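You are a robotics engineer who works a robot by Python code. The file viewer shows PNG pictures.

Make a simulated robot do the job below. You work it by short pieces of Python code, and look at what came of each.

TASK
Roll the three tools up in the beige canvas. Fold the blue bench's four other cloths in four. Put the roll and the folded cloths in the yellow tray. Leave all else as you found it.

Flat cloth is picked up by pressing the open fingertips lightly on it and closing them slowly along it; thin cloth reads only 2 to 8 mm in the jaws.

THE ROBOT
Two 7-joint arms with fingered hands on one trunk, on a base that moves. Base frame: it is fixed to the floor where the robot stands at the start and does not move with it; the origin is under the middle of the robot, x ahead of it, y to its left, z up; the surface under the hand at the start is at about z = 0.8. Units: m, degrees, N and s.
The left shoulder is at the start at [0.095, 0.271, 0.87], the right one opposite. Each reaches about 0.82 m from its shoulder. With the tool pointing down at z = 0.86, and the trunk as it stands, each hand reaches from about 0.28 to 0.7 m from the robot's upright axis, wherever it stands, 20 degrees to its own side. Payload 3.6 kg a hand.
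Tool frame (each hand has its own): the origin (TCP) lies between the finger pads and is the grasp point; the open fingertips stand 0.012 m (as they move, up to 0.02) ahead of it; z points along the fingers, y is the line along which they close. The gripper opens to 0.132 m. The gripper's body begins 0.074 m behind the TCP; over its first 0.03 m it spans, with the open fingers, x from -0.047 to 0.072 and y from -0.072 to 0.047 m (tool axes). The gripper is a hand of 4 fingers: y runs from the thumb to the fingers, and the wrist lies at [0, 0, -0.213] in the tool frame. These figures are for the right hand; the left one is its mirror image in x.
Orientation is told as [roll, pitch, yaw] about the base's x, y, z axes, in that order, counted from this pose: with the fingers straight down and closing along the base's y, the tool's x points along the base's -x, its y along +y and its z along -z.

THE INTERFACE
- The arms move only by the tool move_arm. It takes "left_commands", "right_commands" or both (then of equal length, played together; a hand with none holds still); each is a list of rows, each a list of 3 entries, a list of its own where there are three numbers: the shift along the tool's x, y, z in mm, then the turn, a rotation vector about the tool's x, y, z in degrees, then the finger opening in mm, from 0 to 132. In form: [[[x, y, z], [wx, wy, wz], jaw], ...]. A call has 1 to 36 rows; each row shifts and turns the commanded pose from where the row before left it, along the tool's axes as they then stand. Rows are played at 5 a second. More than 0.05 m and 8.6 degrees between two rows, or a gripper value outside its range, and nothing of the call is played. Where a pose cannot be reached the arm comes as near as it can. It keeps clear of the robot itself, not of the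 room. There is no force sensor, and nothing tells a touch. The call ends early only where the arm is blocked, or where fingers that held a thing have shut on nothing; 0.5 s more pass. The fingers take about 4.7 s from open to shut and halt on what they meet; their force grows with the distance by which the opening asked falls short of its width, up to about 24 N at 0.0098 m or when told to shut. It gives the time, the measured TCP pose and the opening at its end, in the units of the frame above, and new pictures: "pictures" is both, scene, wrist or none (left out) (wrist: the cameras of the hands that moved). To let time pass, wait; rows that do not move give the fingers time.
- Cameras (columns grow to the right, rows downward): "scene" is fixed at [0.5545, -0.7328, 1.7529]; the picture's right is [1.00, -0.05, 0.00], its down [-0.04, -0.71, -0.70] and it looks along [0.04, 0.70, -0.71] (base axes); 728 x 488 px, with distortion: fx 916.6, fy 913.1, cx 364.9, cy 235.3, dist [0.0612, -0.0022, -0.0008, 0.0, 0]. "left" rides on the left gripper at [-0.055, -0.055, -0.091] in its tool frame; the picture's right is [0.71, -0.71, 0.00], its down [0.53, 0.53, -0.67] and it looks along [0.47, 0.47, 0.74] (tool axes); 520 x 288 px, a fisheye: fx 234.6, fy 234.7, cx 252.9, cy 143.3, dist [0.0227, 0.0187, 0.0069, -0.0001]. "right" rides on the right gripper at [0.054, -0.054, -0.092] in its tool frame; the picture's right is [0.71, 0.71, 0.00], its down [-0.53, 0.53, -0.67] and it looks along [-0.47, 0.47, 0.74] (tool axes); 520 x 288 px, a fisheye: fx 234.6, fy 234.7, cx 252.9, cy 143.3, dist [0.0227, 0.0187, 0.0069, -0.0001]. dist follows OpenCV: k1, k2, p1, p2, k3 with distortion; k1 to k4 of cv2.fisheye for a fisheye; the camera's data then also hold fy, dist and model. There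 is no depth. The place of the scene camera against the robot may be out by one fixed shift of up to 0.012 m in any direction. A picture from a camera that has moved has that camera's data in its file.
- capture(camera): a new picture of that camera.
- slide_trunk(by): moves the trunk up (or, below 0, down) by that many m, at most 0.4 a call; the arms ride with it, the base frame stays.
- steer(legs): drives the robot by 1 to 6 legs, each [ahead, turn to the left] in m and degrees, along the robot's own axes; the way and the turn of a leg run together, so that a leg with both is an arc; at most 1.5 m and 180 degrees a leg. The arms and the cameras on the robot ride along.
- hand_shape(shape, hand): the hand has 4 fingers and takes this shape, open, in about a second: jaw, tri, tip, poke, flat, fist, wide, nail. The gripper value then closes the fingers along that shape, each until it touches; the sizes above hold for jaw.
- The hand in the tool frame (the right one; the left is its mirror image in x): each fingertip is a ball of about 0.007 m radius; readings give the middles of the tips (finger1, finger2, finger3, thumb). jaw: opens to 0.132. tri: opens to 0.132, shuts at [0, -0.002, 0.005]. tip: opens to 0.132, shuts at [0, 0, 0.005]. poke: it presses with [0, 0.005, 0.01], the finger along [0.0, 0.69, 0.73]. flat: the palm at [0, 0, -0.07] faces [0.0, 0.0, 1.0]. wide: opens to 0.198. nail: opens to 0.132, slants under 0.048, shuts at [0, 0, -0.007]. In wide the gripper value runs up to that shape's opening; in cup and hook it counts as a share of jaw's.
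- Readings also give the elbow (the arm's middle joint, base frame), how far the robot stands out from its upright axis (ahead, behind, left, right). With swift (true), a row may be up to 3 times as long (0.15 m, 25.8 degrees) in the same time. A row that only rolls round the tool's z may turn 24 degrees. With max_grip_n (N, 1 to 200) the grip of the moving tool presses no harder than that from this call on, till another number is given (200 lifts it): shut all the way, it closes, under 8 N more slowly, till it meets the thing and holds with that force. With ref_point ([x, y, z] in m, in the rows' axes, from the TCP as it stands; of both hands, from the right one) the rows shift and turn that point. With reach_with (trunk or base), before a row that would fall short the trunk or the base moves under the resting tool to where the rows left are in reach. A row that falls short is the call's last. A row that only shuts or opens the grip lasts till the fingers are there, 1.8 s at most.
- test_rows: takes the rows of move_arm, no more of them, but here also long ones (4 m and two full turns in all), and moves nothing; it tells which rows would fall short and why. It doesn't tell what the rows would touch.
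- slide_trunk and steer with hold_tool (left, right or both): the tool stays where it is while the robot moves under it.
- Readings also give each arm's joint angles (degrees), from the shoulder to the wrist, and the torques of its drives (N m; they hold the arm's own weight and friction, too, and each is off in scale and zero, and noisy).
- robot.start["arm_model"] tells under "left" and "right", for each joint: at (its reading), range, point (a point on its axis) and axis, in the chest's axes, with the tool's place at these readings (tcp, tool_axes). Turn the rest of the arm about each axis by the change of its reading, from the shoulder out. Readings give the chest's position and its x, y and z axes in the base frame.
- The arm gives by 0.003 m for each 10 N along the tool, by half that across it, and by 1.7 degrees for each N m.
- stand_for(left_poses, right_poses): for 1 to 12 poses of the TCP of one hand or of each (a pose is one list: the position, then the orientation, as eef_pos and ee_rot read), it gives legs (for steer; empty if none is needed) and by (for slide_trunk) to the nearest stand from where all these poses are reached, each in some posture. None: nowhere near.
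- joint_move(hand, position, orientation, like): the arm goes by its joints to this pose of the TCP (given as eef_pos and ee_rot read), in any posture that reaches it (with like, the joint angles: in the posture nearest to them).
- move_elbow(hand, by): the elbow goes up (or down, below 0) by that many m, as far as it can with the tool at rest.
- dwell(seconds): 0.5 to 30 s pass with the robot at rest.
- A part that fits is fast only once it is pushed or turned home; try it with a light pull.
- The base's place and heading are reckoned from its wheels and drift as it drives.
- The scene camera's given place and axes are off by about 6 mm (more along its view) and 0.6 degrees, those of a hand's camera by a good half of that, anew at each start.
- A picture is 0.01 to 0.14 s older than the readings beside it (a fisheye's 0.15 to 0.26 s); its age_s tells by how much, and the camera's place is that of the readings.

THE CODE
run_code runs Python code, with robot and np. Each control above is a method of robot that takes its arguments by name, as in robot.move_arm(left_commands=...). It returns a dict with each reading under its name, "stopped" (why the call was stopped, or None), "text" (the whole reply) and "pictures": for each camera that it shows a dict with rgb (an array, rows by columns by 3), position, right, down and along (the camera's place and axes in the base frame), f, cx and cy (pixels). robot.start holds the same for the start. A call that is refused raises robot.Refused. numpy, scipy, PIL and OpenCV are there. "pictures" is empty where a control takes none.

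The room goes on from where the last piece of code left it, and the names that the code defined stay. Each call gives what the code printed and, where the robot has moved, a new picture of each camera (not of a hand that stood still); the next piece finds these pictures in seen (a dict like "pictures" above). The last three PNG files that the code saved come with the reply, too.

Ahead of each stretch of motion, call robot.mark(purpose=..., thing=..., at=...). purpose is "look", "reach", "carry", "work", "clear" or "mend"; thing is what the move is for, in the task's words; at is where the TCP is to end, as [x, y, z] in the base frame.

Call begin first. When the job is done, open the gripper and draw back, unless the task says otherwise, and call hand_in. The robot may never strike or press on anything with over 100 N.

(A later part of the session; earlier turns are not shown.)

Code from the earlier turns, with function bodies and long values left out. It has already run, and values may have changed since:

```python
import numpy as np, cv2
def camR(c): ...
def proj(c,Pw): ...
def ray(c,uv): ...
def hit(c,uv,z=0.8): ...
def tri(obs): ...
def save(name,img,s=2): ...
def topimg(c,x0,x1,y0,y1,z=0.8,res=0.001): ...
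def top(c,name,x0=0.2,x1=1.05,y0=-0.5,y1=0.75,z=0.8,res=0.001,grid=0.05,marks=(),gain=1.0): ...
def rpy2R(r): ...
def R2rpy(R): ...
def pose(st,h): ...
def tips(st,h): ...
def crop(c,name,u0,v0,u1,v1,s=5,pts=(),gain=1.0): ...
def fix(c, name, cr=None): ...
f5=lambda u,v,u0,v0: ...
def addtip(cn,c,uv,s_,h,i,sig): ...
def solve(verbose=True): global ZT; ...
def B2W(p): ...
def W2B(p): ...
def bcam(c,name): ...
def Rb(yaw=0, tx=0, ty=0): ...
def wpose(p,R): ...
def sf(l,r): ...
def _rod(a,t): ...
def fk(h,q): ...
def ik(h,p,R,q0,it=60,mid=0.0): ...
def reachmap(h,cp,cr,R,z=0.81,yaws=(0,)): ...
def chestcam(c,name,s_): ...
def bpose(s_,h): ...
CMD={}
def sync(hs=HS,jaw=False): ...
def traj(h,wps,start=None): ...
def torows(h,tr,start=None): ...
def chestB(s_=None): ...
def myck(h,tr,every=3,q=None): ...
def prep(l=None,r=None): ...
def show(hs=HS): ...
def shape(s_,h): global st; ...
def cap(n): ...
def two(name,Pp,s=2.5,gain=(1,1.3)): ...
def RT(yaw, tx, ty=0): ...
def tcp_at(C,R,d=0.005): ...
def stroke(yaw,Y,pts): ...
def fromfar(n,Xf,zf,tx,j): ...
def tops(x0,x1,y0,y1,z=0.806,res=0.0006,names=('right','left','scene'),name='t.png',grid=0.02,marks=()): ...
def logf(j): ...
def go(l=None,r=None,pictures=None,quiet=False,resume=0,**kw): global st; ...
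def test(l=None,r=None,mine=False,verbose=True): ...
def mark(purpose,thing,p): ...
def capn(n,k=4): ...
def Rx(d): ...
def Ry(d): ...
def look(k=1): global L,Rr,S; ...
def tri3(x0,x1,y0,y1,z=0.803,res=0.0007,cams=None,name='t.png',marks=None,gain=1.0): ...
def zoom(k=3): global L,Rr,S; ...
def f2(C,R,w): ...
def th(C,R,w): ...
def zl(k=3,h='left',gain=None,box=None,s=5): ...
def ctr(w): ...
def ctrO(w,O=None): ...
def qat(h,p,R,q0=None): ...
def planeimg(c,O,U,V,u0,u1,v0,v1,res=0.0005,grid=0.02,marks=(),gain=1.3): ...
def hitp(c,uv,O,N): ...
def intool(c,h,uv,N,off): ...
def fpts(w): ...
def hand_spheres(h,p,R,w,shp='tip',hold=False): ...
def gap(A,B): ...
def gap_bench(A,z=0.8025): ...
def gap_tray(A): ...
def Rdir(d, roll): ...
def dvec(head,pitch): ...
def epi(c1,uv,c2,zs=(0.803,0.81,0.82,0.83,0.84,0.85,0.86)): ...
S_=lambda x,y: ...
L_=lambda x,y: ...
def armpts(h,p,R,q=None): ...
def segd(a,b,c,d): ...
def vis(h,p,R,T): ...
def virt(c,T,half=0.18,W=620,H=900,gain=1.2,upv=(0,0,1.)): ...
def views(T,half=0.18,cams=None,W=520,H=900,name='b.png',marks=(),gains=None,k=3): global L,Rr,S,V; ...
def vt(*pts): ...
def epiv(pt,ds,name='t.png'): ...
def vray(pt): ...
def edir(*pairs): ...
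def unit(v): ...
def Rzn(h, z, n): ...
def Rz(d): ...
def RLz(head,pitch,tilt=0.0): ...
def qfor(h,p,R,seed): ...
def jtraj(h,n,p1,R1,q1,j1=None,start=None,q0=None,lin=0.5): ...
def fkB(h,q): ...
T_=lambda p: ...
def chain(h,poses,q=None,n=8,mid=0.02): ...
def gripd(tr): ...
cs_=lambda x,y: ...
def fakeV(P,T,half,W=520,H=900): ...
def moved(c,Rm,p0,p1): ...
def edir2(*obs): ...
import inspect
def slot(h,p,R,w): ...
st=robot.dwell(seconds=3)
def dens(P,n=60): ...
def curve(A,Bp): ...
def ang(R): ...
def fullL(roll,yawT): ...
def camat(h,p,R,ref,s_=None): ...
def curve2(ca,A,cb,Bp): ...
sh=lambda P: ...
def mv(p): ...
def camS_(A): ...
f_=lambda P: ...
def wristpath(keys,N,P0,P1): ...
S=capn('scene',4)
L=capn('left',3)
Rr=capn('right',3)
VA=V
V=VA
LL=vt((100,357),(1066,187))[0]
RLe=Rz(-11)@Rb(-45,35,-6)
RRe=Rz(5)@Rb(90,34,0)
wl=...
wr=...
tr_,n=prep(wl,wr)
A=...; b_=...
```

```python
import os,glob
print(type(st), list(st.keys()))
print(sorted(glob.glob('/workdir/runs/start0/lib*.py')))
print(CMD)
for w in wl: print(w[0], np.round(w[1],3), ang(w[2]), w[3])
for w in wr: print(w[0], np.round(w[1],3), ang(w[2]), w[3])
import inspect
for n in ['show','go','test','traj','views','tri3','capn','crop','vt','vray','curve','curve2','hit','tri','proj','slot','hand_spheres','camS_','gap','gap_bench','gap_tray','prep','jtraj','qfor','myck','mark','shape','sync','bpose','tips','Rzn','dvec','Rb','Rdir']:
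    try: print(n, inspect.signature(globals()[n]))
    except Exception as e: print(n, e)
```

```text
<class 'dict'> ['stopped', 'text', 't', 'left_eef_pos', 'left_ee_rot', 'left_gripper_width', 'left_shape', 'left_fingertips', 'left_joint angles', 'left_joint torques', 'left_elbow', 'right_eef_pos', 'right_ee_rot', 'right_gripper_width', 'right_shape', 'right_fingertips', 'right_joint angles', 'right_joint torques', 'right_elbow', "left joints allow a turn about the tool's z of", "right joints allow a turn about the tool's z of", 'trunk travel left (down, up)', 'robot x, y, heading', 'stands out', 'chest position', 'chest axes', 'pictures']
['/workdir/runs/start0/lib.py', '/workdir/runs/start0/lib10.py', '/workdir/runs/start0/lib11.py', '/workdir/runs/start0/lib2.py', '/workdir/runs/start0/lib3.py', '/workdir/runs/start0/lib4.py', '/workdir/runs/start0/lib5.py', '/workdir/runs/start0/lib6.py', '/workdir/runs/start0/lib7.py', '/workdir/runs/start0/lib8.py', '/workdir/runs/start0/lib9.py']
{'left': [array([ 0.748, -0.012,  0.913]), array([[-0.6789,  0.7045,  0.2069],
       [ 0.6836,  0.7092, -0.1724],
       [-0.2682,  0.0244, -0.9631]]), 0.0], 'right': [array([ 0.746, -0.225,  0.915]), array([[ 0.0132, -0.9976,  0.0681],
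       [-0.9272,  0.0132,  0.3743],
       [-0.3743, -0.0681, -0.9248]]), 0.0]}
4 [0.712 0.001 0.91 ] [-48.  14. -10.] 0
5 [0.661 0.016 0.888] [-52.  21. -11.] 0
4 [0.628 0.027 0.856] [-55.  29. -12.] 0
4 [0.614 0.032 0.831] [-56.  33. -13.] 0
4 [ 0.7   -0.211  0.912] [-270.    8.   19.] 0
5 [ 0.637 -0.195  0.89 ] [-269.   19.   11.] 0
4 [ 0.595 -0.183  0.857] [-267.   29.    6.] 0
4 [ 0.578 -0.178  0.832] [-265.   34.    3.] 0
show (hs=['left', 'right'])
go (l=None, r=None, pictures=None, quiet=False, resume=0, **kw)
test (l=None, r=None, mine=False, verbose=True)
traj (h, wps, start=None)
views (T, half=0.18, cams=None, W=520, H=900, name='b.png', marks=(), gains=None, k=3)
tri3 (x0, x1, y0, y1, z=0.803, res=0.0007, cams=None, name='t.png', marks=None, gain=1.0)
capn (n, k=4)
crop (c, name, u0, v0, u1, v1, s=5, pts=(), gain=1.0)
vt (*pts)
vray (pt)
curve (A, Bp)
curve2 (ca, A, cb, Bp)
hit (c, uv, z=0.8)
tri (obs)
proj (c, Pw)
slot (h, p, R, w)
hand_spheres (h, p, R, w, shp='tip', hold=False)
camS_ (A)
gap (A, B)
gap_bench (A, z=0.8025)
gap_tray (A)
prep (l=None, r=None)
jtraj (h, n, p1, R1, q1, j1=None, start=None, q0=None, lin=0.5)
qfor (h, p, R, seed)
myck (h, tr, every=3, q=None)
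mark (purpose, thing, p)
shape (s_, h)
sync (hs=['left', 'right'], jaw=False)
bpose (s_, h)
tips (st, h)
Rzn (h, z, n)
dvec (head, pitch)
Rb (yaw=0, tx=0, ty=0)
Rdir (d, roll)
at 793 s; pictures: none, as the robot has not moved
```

```python
import re
src=''
for f in sorted(glob.glob('/workdir/runs/start0/lib*.py'), key=lambda s:int(re.sub(r'\D','',os.path.basename(s)) or 0)):
    src+=open(f).read()+'\n'
def getdef(n):
    ms=list(re.finditer(r'^def '+n+r'\(.*?(?=^\S)',src+'\nX',flags=re.S|re.M))
    return ms[-1].group(0) if ms else None
for n in ['go','test','traj','views','tri3','vt','vray','curve','slot','hand_spheres','camS_','gap_tray','gap_bench','Rb','Rzn','dvec']:
    print(getdef(n))
```

```text
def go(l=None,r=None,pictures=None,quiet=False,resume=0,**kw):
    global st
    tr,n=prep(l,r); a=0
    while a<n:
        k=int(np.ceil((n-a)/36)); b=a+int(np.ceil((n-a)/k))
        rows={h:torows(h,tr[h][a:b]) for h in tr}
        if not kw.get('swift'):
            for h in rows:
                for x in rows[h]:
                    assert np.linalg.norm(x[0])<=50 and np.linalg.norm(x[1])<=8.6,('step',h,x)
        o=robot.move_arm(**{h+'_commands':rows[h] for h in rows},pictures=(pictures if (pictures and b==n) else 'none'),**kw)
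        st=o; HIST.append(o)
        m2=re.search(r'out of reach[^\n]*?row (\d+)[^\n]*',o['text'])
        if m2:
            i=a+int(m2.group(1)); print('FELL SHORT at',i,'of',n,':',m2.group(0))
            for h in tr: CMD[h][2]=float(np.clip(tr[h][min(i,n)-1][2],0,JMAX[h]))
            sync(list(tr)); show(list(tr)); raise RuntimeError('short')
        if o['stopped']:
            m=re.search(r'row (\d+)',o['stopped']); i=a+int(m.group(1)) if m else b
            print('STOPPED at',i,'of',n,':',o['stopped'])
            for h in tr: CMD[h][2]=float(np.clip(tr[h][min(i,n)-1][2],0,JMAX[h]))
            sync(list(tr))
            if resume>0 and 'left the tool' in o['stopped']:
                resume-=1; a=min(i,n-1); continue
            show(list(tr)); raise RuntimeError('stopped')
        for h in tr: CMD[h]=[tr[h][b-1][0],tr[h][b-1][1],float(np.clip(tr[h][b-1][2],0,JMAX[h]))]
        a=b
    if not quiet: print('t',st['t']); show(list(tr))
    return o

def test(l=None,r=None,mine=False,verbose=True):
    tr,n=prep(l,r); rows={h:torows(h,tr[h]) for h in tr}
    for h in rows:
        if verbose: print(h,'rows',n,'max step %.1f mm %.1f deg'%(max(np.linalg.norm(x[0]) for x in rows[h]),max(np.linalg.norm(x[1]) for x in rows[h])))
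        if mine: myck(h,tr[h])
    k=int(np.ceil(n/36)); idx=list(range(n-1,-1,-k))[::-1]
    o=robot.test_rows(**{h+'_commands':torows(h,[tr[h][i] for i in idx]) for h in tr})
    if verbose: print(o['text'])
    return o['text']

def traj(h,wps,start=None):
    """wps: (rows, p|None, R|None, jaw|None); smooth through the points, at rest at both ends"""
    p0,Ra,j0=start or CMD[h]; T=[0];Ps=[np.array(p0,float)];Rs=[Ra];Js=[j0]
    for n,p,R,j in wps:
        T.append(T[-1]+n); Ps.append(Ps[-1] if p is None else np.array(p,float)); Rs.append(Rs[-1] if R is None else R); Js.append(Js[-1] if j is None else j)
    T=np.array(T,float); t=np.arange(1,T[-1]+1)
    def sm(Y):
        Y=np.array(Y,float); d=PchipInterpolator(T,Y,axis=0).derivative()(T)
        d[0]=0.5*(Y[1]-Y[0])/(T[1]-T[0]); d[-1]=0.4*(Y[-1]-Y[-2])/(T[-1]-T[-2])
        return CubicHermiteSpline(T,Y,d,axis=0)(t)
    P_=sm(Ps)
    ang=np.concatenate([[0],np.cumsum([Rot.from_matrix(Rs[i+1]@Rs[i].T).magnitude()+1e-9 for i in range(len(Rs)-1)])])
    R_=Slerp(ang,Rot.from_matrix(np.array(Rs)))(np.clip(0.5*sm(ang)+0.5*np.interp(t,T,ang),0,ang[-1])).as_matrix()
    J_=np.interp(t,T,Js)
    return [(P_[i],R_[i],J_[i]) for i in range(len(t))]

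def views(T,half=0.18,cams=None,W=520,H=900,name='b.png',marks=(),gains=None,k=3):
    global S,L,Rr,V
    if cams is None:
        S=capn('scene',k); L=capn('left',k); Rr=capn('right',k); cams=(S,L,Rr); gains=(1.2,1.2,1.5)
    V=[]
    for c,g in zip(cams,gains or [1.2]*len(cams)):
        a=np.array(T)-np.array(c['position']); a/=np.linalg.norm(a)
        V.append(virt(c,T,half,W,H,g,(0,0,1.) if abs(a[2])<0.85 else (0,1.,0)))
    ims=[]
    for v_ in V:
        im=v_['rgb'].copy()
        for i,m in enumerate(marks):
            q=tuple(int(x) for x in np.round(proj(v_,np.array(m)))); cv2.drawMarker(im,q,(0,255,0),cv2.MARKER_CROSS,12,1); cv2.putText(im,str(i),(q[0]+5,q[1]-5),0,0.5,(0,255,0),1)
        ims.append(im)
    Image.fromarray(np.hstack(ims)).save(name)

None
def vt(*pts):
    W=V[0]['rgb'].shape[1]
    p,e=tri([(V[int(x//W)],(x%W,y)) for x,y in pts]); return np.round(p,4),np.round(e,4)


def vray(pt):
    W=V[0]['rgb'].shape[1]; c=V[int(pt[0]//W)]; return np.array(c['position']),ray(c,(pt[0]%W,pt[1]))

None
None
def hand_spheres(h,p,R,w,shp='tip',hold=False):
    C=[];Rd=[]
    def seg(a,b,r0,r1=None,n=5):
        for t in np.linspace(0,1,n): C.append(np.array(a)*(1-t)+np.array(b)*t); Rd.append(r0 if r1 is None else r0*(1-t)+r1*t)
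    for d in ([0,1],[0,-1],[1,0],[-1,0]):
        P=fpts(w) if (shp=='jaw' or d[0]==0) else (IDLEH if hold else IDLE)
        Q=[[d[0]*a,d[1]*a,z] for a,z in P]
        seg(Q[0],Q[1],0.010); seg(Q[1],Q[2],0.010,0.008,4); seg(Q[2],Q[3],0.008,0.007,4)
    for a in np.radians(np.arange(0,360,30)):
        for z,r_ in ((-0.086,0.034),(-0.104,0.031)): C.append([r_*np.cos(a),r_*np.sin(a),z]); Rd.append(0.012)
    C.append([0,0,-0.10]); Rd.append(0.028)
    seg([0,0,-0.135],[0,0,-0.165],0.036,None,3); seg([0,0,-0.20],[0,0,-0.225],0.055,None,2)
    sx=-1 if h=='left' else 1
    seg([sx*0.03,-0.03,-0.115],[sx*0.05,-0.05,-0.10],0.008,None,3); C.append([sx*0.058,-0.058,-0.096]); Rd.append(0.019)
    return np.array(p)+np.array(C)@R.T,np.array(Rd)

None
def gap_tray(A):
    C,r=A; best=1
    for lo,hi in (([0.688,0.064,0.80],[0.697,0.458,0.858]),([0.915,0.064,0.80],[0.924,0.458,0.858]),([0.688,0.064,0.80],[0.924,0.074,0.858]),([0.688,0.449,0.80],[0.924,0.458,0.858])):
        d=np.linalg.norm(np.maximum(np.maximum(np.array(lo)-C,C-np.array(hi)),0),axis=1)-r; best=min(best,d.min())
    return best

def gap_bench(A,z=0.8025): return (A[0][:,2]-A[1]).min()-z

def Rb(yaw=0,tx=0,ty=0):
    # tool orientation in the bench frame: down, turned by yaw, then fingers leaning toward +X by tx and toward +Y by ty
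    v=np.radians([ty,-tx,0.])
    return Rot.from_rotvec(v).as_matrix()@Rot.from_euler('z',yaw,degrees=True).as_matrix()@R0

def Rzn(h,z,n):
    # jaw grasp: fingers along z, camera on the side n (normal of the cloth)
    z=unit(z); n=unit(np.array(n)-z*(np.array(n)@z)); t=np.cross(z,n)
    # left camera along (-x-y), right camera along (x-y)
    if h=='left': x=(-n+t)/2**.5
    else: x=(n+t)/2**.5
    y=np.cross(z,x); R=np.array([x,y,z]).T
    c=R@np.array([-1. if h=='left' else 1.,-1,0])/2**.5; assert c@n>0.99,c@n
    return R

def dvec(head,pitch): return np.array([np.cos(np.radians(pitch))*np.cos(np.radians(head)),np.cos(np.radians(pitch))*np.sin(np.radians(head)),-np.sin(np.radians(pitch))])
at 793 s; pictures: none, as the robot has not moved
```

```python
show()
views((0.66,-0.09,0.84),0.24,W=620,H=620)
print(test(l=wl,r=wr))
```

```text
left p [ 0.748  -0.0128  0.9153] err mm [-0.  -0.8  2.3] deg [ 0.   0.1 -0. ] w 0.0 jaw q [ 107.   15. -112.   52.  126.  -54.   92.] tau [17.54, 6.36, 2.72, -3.88, -0.25, 0.15, 0.13]
right p [ 0.7468 -0.2258  0.915 ] err mm [ 0.8 -0.8  0. ] deg [-0.1  0.2  0.2] w 0.0 tip q [  71.   45.  -54.   64.   93.  -81. -150.] tau [16.72, 7.11, 5.02, 1.31, -0.07, -0.02, -0.12]
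left rows 17 max step 12.9 mm 2.5 deg
right rows 17 max step 15.1 mm 3.1 deg
every row is in reach
left fingertips at the last pose, as now bent (base frame): [[0.566, 0.256, 0.831], [0.566, 0.265, 0.827], [0.559, 0.263, 0.822], [0.558, 0.254, 0.825]]
right fingertips at the last pose, as now bent (base frame): [[0.641, -0.015, 0.829], [0.602, 0.05, 0.823], [0.566, 0.127, 0.832], [0.612, 0.056, 0.831]]
every row is in reach
left fingertips at the last pose, as now bent (base frame): [[0.566, 0.256, 0.831], [0.566, 0.265, 0.827], [0.559, 0.263, 0.822], [0.558, 0.254, 0.825]]
right fingertips at the last pose, as now bent (base frame): [[0.641, -0.015, 0.829], [0.602, 0.05, 0.823], [0.566, 0.127, 0.832], [0.612, 0.056, 0.831]]
at 793 s; pictures: scene, b.png
```

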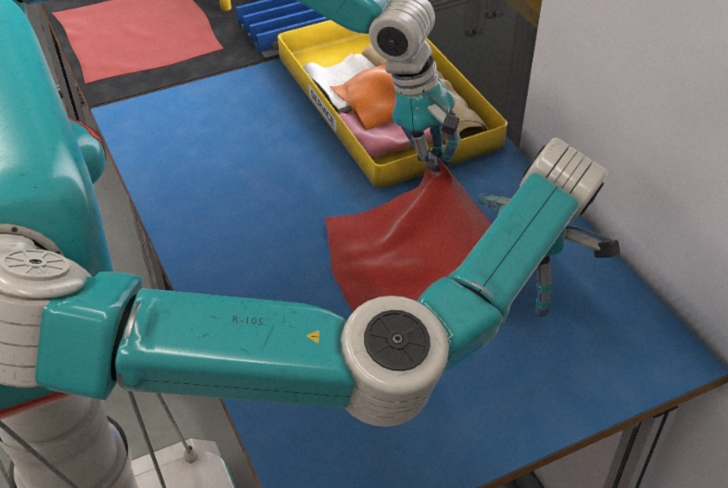

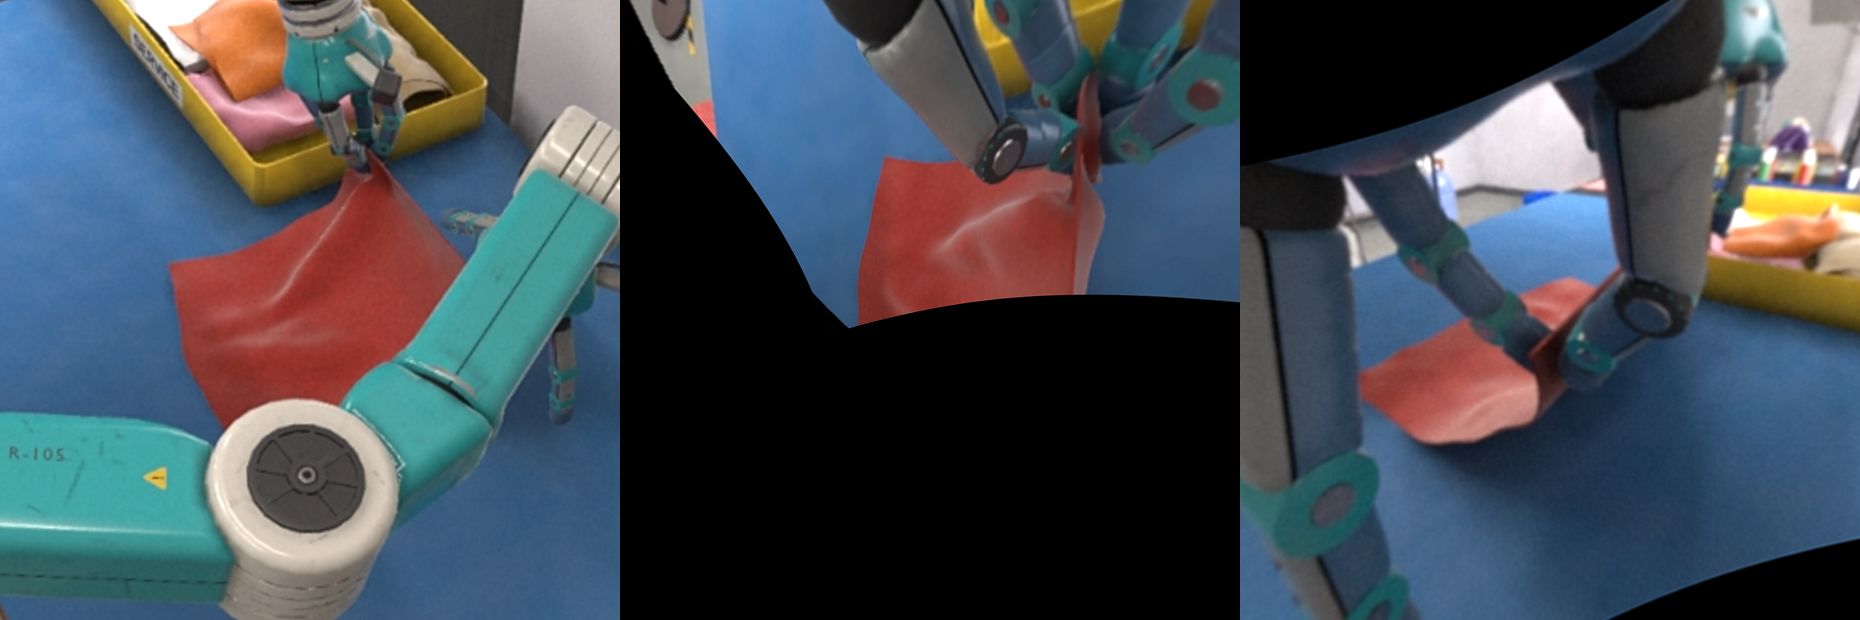

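```python
mark('work','red cloth',wl[-1][1]); go(l=wl,r=wr)
views((0.62,-0.08,0.81),0.2,W=620,H=720)
```

```text
t 797.2
left p [0.6144 0.0311 0.833 ] err mm [ 0.4 -0.9  2. ] deg [-0.1 -0.2 -0.1] w 0.0 jaw q [ 106.   27. -120.  111.   40.  -47.  170.] tau [14.56, 4.41, 3.54, -1.78, -0.21, -0.23, 0.06]
right p [ 0.579  -0.1783  0.8319] err mm [ 1.  -0.3 -0.1] deg [-0.2  0.1  0.1] w 0.0 tip q [ 56.  50. -72. 128.  31. -85. -95.] tau [11.75, 5.24, 5.06, 2.35, -0.34, -0.21, -0.15]
at 797 s; pictures: scene, right, left, b.png
```

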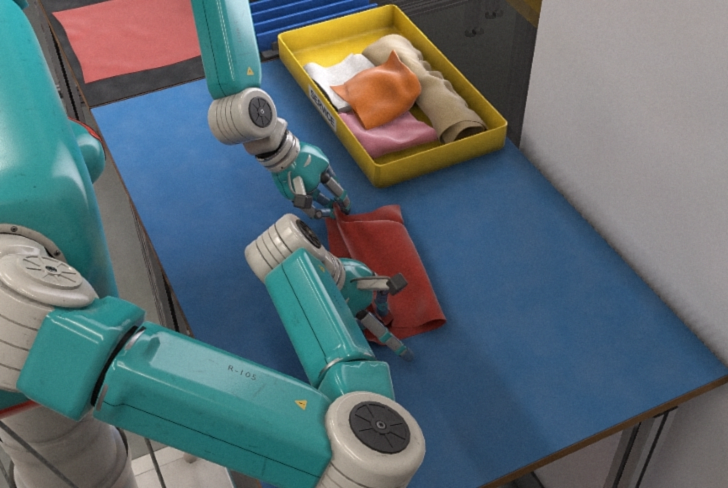

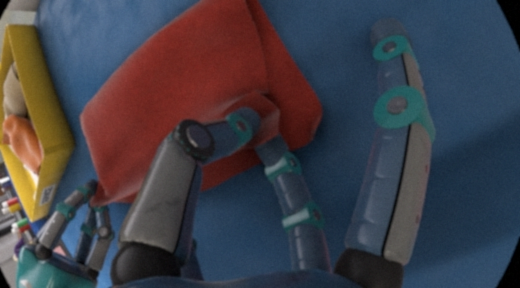

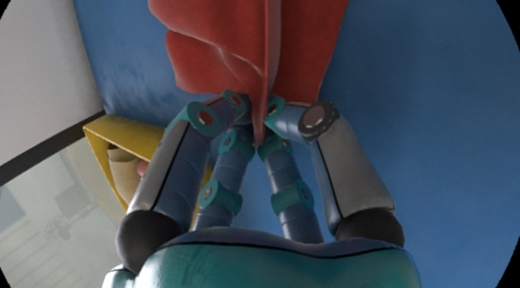

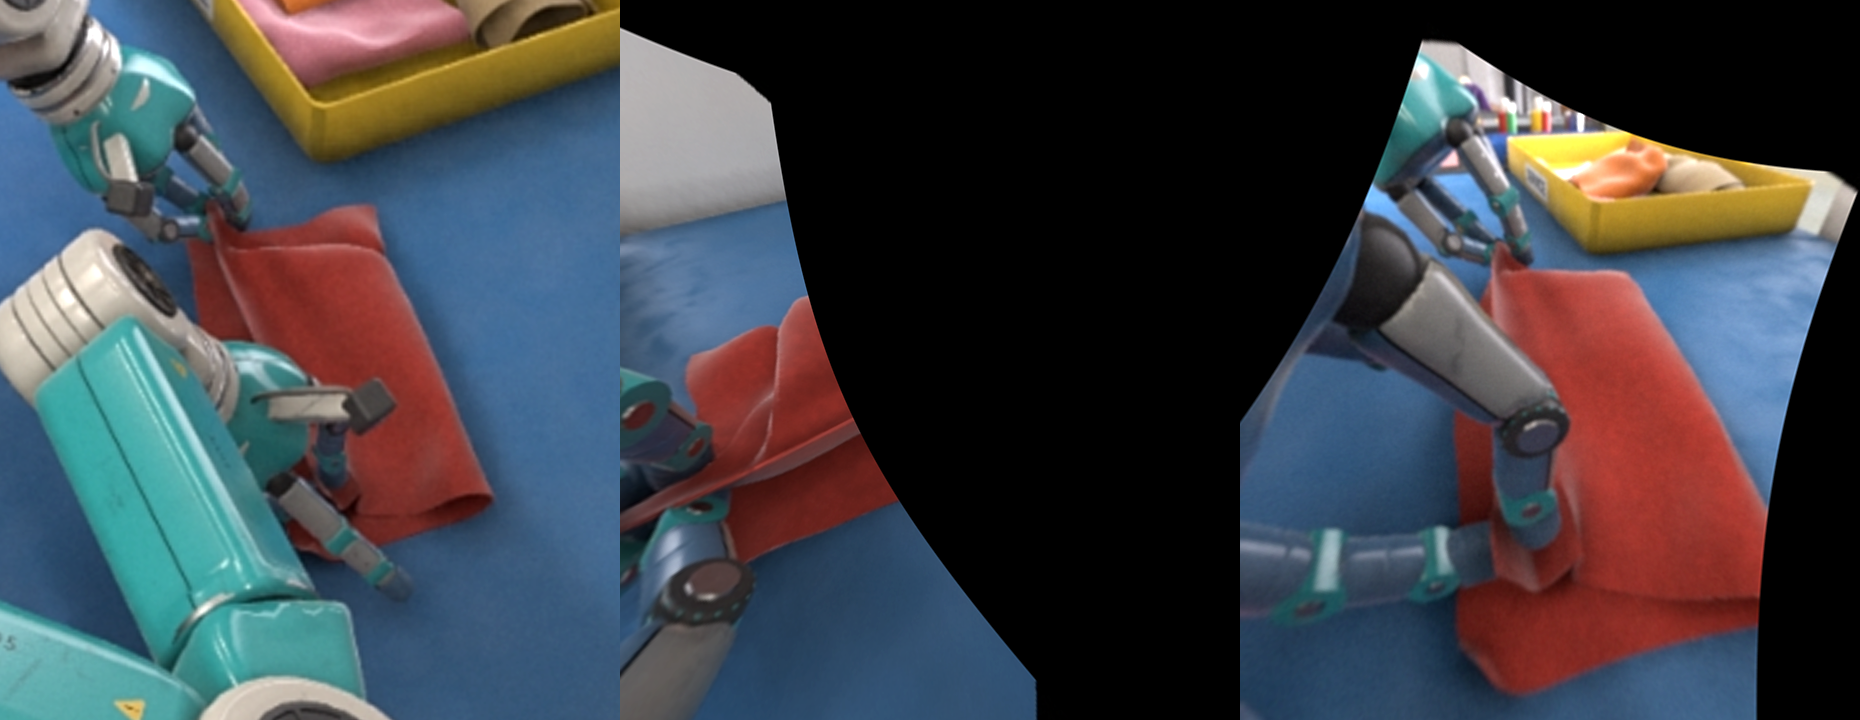

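```python
print([ (j.get('range')) for j in robot.start['arm_model']['left']['joints']] if 'joints' in robot.start['arm_model']['left'] else robot.start['arm_model']['left'])
for nm,uv,z in [('LL',(187,239),0.803),('bightL top',(376,206),0.82),('bightL',(383,250),0.815),('bightR',(492,497),0.812),('LR?',(335,560),0.803),('top L',(212,202),0.84),('ridge',(380,251),0.825)]:
    print(nm, np.round(hit(V[0],uv,z),3))
for nm,uv,z in [('LR',(1520-1240,693),0.803),('LRb',(1458-1240,645),0.803),('near edge',(1456-1240,430),0.803),('LL',(1484-1240,300),0.803),('bightL',(1628-1240,272),0.82),('topR',(1537-1240,592),0.83)]:
    print(nm, np.round(hit(V[2],uv,z),3))
print(W2B(tips(st,'left')),W2B(tips(st,'right')))
tri3(0.5,0.8,-0.28,0.1,z=0.805,res=0.0006)
```

```text
{'at': [170.04, 67.04, -121.3, 68.63, -43.9, 115.43, -60.73], 'range': [[-66.0, 170.0], [-23.0, 147.0], [-147.0, 147.0], [2.0, 144.0], [-164.0, 164.0], [-115.0, 115.0], [-172.0, 172.0]], 'point': [[0.0187, 0.2146, 0.0012], [0.0221, 0.2708, 0.0394], [0.0325, 0.3216, 0.1173], [0.0748, 0.42, 0.3099], [0.1285, 0.4011, 0.388], [0.2502, 0.314, 0.5143], [0.2666, 0.3139, 0.4618]], 'axis': [[0.0003, -0.9553, -0.2955], [-0.9851, -0.0511, 0.1642], [-0.1106, -0.5426, -0.8327], [0.7733, 0.4793, -0.415], [-0.6217, 0.4447, -0.6448], [0.471, 0.87, 0.146], [-0.2982, 0.0013, 0.9545]], 'slides': [False, False, False, False, False, False, False], 'tcp': [0.3137, 0.3137, 0.3111], 'tool_axes': [[-0.9545, 0.0047, -0.2982], [0.0049, 1.0, 0.0002], [0.2982, -0.0013, -0.9545]]}
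LL [0.6   0.045 0.803]
bightL top [0.704 0.006 0.82 ]
bightL [ 0.694 -0.024  0.815]
bightR [ 0.663 -0.212  0.812]
LR? [ 0.573 -0.208  0.803]
top L [0.611 0.031 0.84 ]
ridge [ 0.687 -0.033  0.825]
LR [ 0.576 -0.21   0.803]
LRb [ 0.561 -0.195  0.803]
near edge [ 0.566 -0.111  0.803]
LL [0.594 0.01  0.803]
bightL [ 0.699 -0.007  0.82 ]
topR [ 0.585 -0.196  0.83 ]
[[0.6206 0.0244 0.8314]
 [0.6243 0.0321 0.8266]
 [0.6167 0.0338 0.8214]
 [0.6126 0.0255 0.8246]] [[ 0.5878 -0.2539  0.8286]
 [ 0.5771 -0.1785  0.8227]
 [ 0.5726 -0.0932  0.8312]
 [ 0.5873 -0.1781  0.8314]]
at 797 s; pictures: t.png
```

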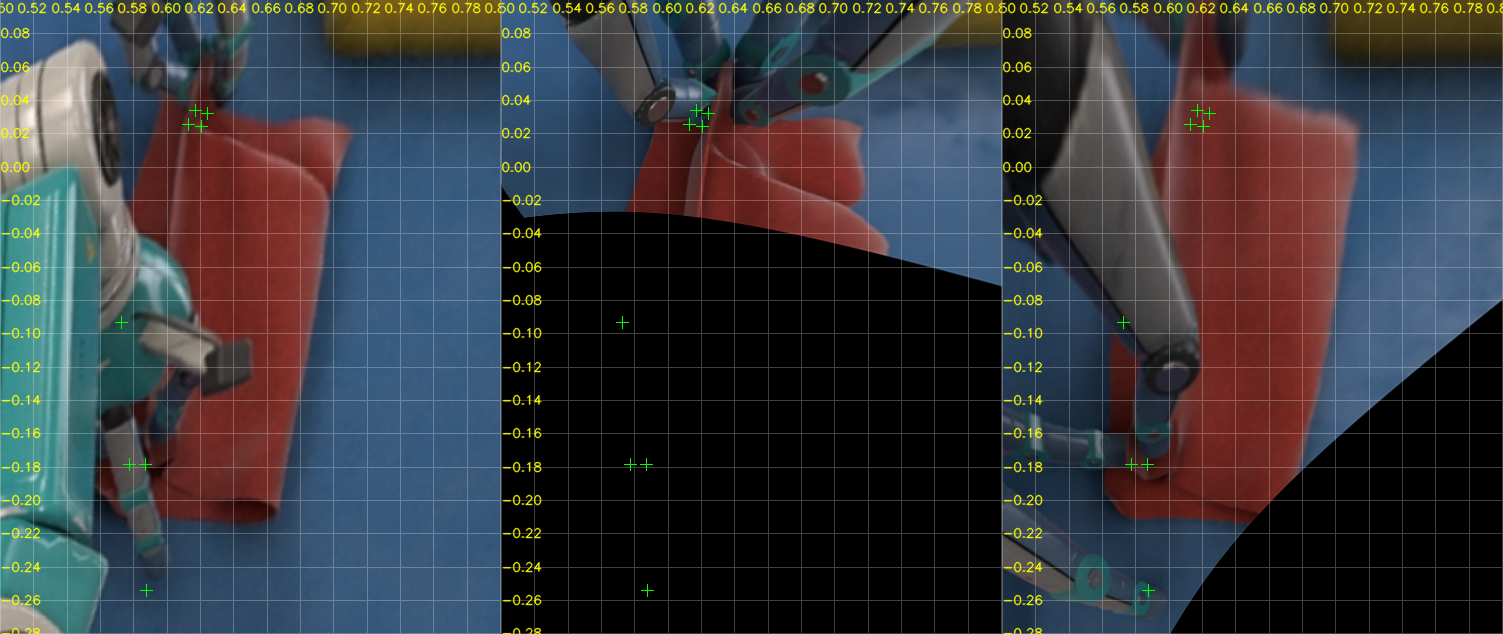

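```python
views((0.58,-0.195,0.81),0.06,W=620,H=620,name='b.png',k=6)
V1=V
views((0.66,0.01,0.815),0.085,W=620,H=620,name='c.png',cams=(S,L,Rr),gains=(1.4,1.5,1.4))
```

```text
at 797 s; pictures: b.png, c.png
```

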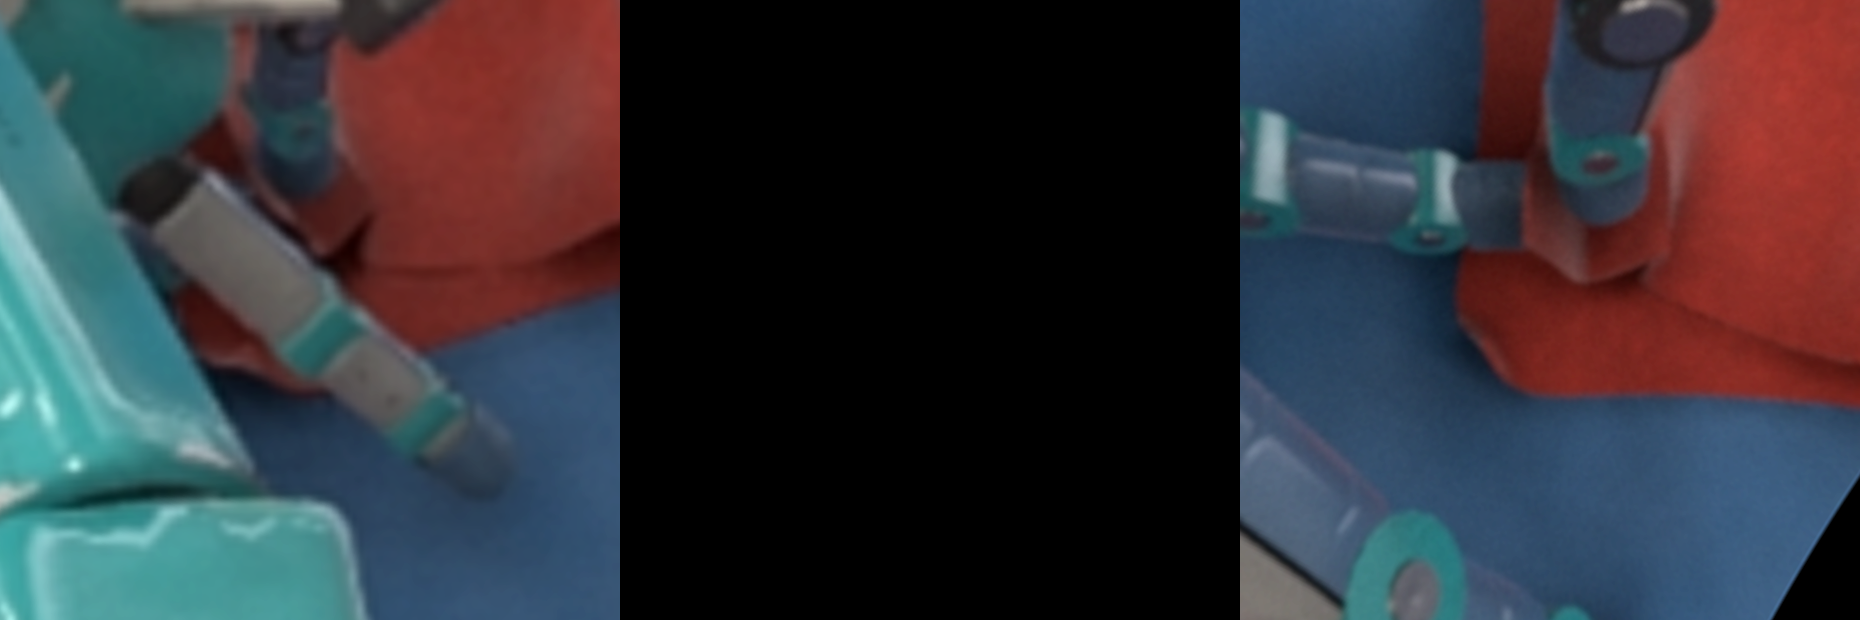

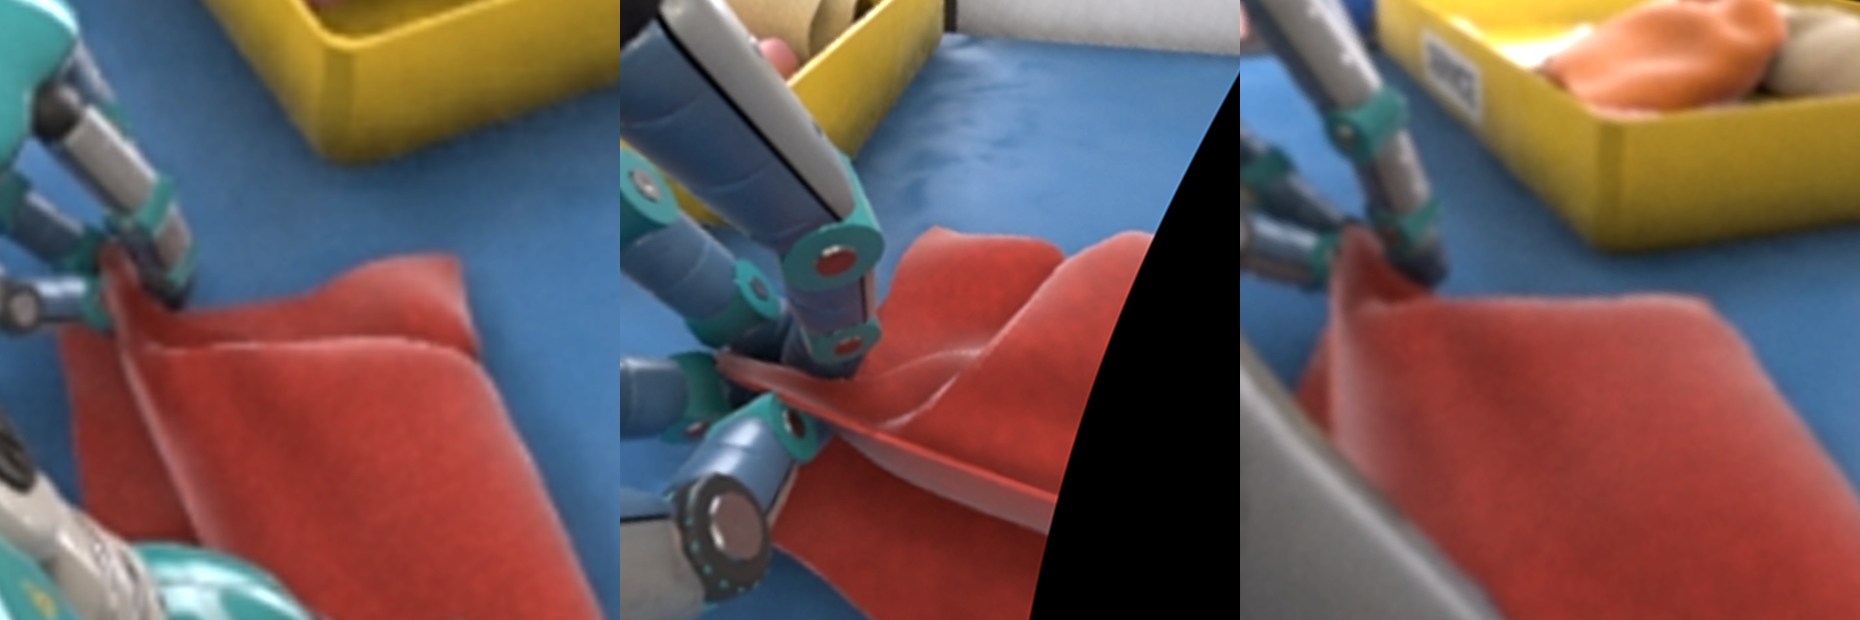

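```python
pl,Rl,_=CMD['left']; pr,Rr0,_=CMD['right']
ux=np.array([np.cos(np.radians(-11)),np.sin(np.radians(-11)),0]); uy=np.array([-ux[1],ux[0],0]); uz=np.array([0,0,1.])
wl=[(5,pl-0.005*ux+0.003*uy,Rl,28),(4,pl-0.027*ux+0.008*uy+0.013*uz,Rb(-52,31,-15),30),(5,pl-0.05*ux+0.045*uy+0.065*uz,Rb(-42,22,-28),36),(8,[0.57,0.17,0.935],Rb(-25,5,-52),43)]
wr=[(5,pr-0.005*ux-0.002*uy,Rr0,28),(4,pr-0.027*ux-0.002*uy+0.013*uz,Rr0,32),(5,pr-0.035*ux+0.01*uy+0.07*uz,Rb(82,26,0),44),(8,[0.615,-0.10,0.94],Rb(55,12,0),60)]
tr,n=prep(wl,wr)
for i in range(0,n,2):
    A=hand_spheres('left',*tr['left'][i],'jaw'); B=hand_spheres('right',*tr['right'][i],'tip',i<5)
    print(i, 'gap %.3f bench %.3f %.3f tray %.3f'%(gap(A,B),gap_bench(A),gap_bench(B),gap_tray(A)))
_=test(wl,wr,mine=True)
```

```text
0 gap 0.077 bench 0.014 0.015 tray 0.056
2 gap 0.079 bench 0.011 0.011 tray 0.056
4 gap 0.081 bench 0.008 0.007 tray 0.055
6 gap 0.076 bench 0.012 0.011 tray 0.064
8 gap 0.083 bench 0.020 0.019 tray 0.074
10 gap 0.095 bench 0.037 0.039 tray 0.081
12 gap 0.111 bench 0.060 0.066 tray 0.090
14 gap 0.125 bench 0.075 0.083 tray 0.096
16 gap 0.139 bench 0.088 0.096 tray 0.101
18 gap 0.157 bench 0.099 0.107 tray 0.106
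20 gap 0.174 bench 0.102 0.116 tray 0.106
left rows 22 max step 15.9 mm 5.1 deg
l 0 [0.614 0.032 0.831] [  95.   32. -109.  111.   40.  -55.  157.] elbow [0.5  0.31 1.17] 
l 3 [0.611 0.035 0.831] [ 77.  35. -89. 112.  37. -68. 141.] elbow [0.49 0.36 1.09] 
l 6 [0.601 0.039 0.835] [ 67.  36. -78. 115.  35. -74. 133.] elbow [0.47 0.37 1.04] 
l 9 [0.585 0.05  0.851] [ 59.  38. -68. 120.  38. -77. 130.] elbow [0.45 0.4  1.02] 
l 12 [0.575 0.076 0.887] [ 53.  45. -54. 125.  51. -73. 127.] elbow [0.42 0.44 1.01] 
l 15 [0.572 0.108 0.909] [ 46.  52. -44. 124.  68. -67. 122.] elbow [0.39 0.48 1.01] 
l 18 [0.571 0.145 0.925] [ 40.  59. -35. 118.  90. -62. 112.] elbow [0.35 0.51 1.02] 
l 21 [0.57  0.17  0.935] [ 35.  60. -30. 112. 105. -62. 105.] elbow [0.33 0.52 1.01] 
right rows 22 max step 16.2 mm 4.2 deg
r 0 [ 0.577 -0.178  0.832] [ 57.  51. -73. 128.  31. -84. -94.] elbow [ 0.42 -0.47  1.04] 
r 3 [ 0.574 -0.179  0.832] [ 60.  52. -77. 129.  32. -83. -91.] elbow [ 0.43 -0.47  1.05] 
r 6 [ 0.562 -0.178  0.836] [ 62.  52. -80. 132.  32. -83. -87.] elbow [ 0.43 -0.47  1.06] 
r 9 [ 0.549 -0.173  0.853] [ 67.  52. -81. 135.  36. -86. -83.] elbow [ 0.44 -0.47  1.08] 
r 12 [ 0.546 -0.165  0.892] [ 76.  52. -79. 134.  52. -88. -74.] elbow [ 0.46 -0.45  1.12] 
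r 15 [ 0.555 -0.149  0.915] [ 84.  50. -80. 128.  64. -85. -67.] elbow [ 0.47 -0.43  1.15] 
r 18 [ 0.589 -0.12   0.931] [ 90.  45. -80. 115.  76. -82. -64.] elbow [ 0.49 -0.4   1.18] 
r 21 [ 0.615 -0.1    0.94 ] [ 93.  41. -81. 103.  84. -80. -63.] elbow [ 0.49 -0.38  1.19] 
every row is in reach
left fingertips at the last pose, as now bent (base frame): [[0.474, 0.368, 0.936], [0.47, 0.368, 0.926], [0.463, 0.363, 0.928], [0.466, 0.361, 0.937]]
right fingertips at the last pose, as now bent (base frame): [[0.594, 0.064, 0.927], [0.603, 0.14, 0.933], [0.627, 0.22, 0.95], [0.617, 0.137, 0.935]]
at 797 s; pictures: scene
```

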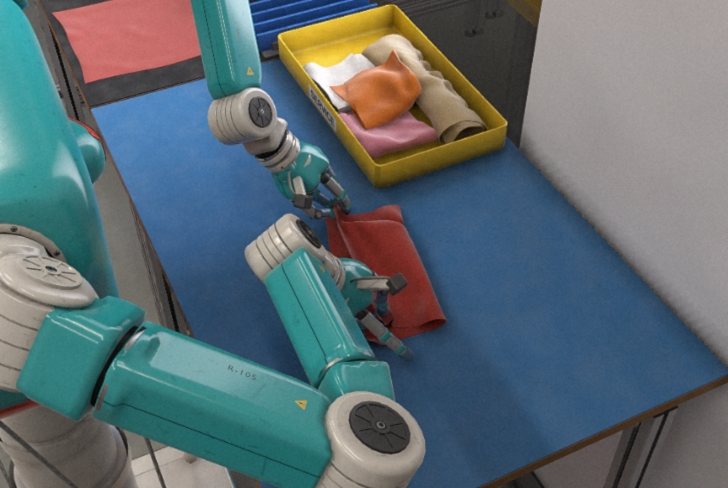

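```python
mark('clear','red cloth',wl[2][1]); go(l=wl[:3],r=wr[:3])
views((0.63,-0.08,0.81),0.2,W=620,H=720)
```

```text
t 801.3
left p [0.5738 0.0857 0.8977] err mm [ 0.3 -0.   1.7] deg [-0.1 -0.1 -0.1] w 0.0363 jaw q [ 88.  59. -95. 126.  55. -41. 151.] tau [12.75, 2.58, 5.16, -0.81, -0.33, 0.18, 0.13]
right p [ 0.5469 -0.1619  0.9019] err mm [ 1.3 -0.4 -0.1] deg [ 0.1 -0.   0.1] w 0.0451 tip q [  63.   47.  -61.  133.   51. -100.  -82.] tau [12.04, 4.57, 4.77, 2.09, -0.47, 0.03, -0.14]
at 801 s; pictures: scene, right, left, b.png
```

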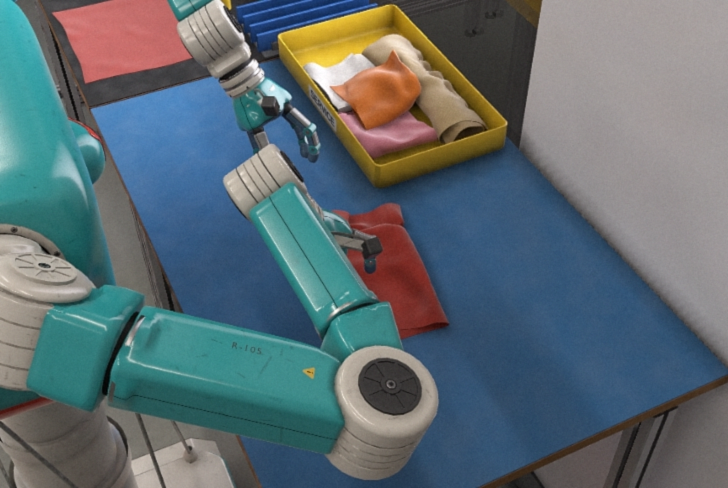

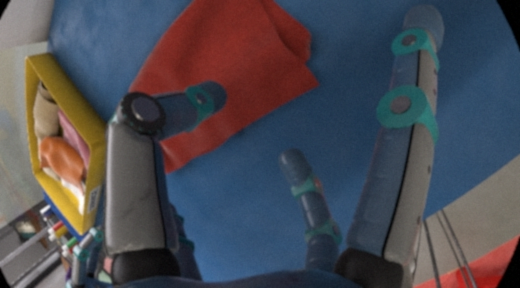

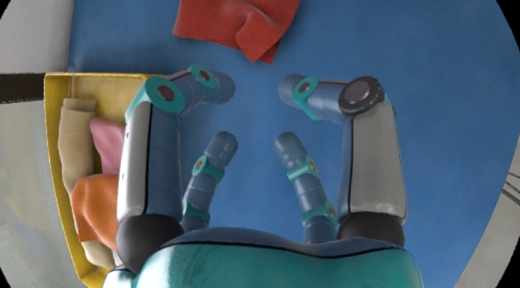

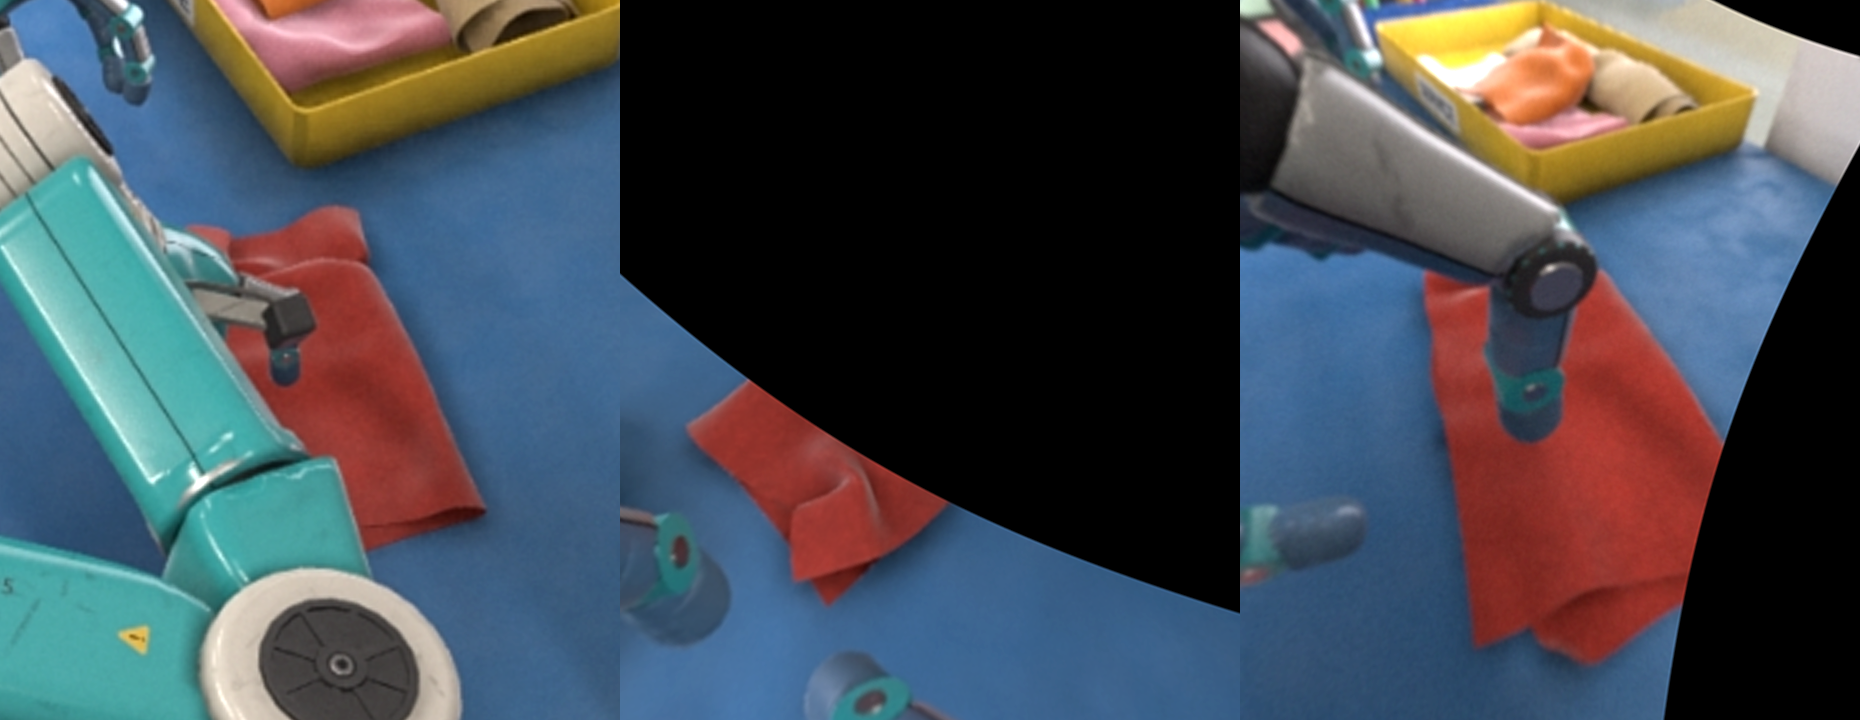

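```python
tri3(0.5,0.8,-0.28,0.1,z=0.807,res=0.0006,gain=1.3)
views((0.65,0.01,0.81),0.085,W=620,H=620,name='c.png',cams=(S,L,Rr),gains=(1.4,1.5,1.4))
```

```text
at 801 s; pictures: t.png, c.png
```

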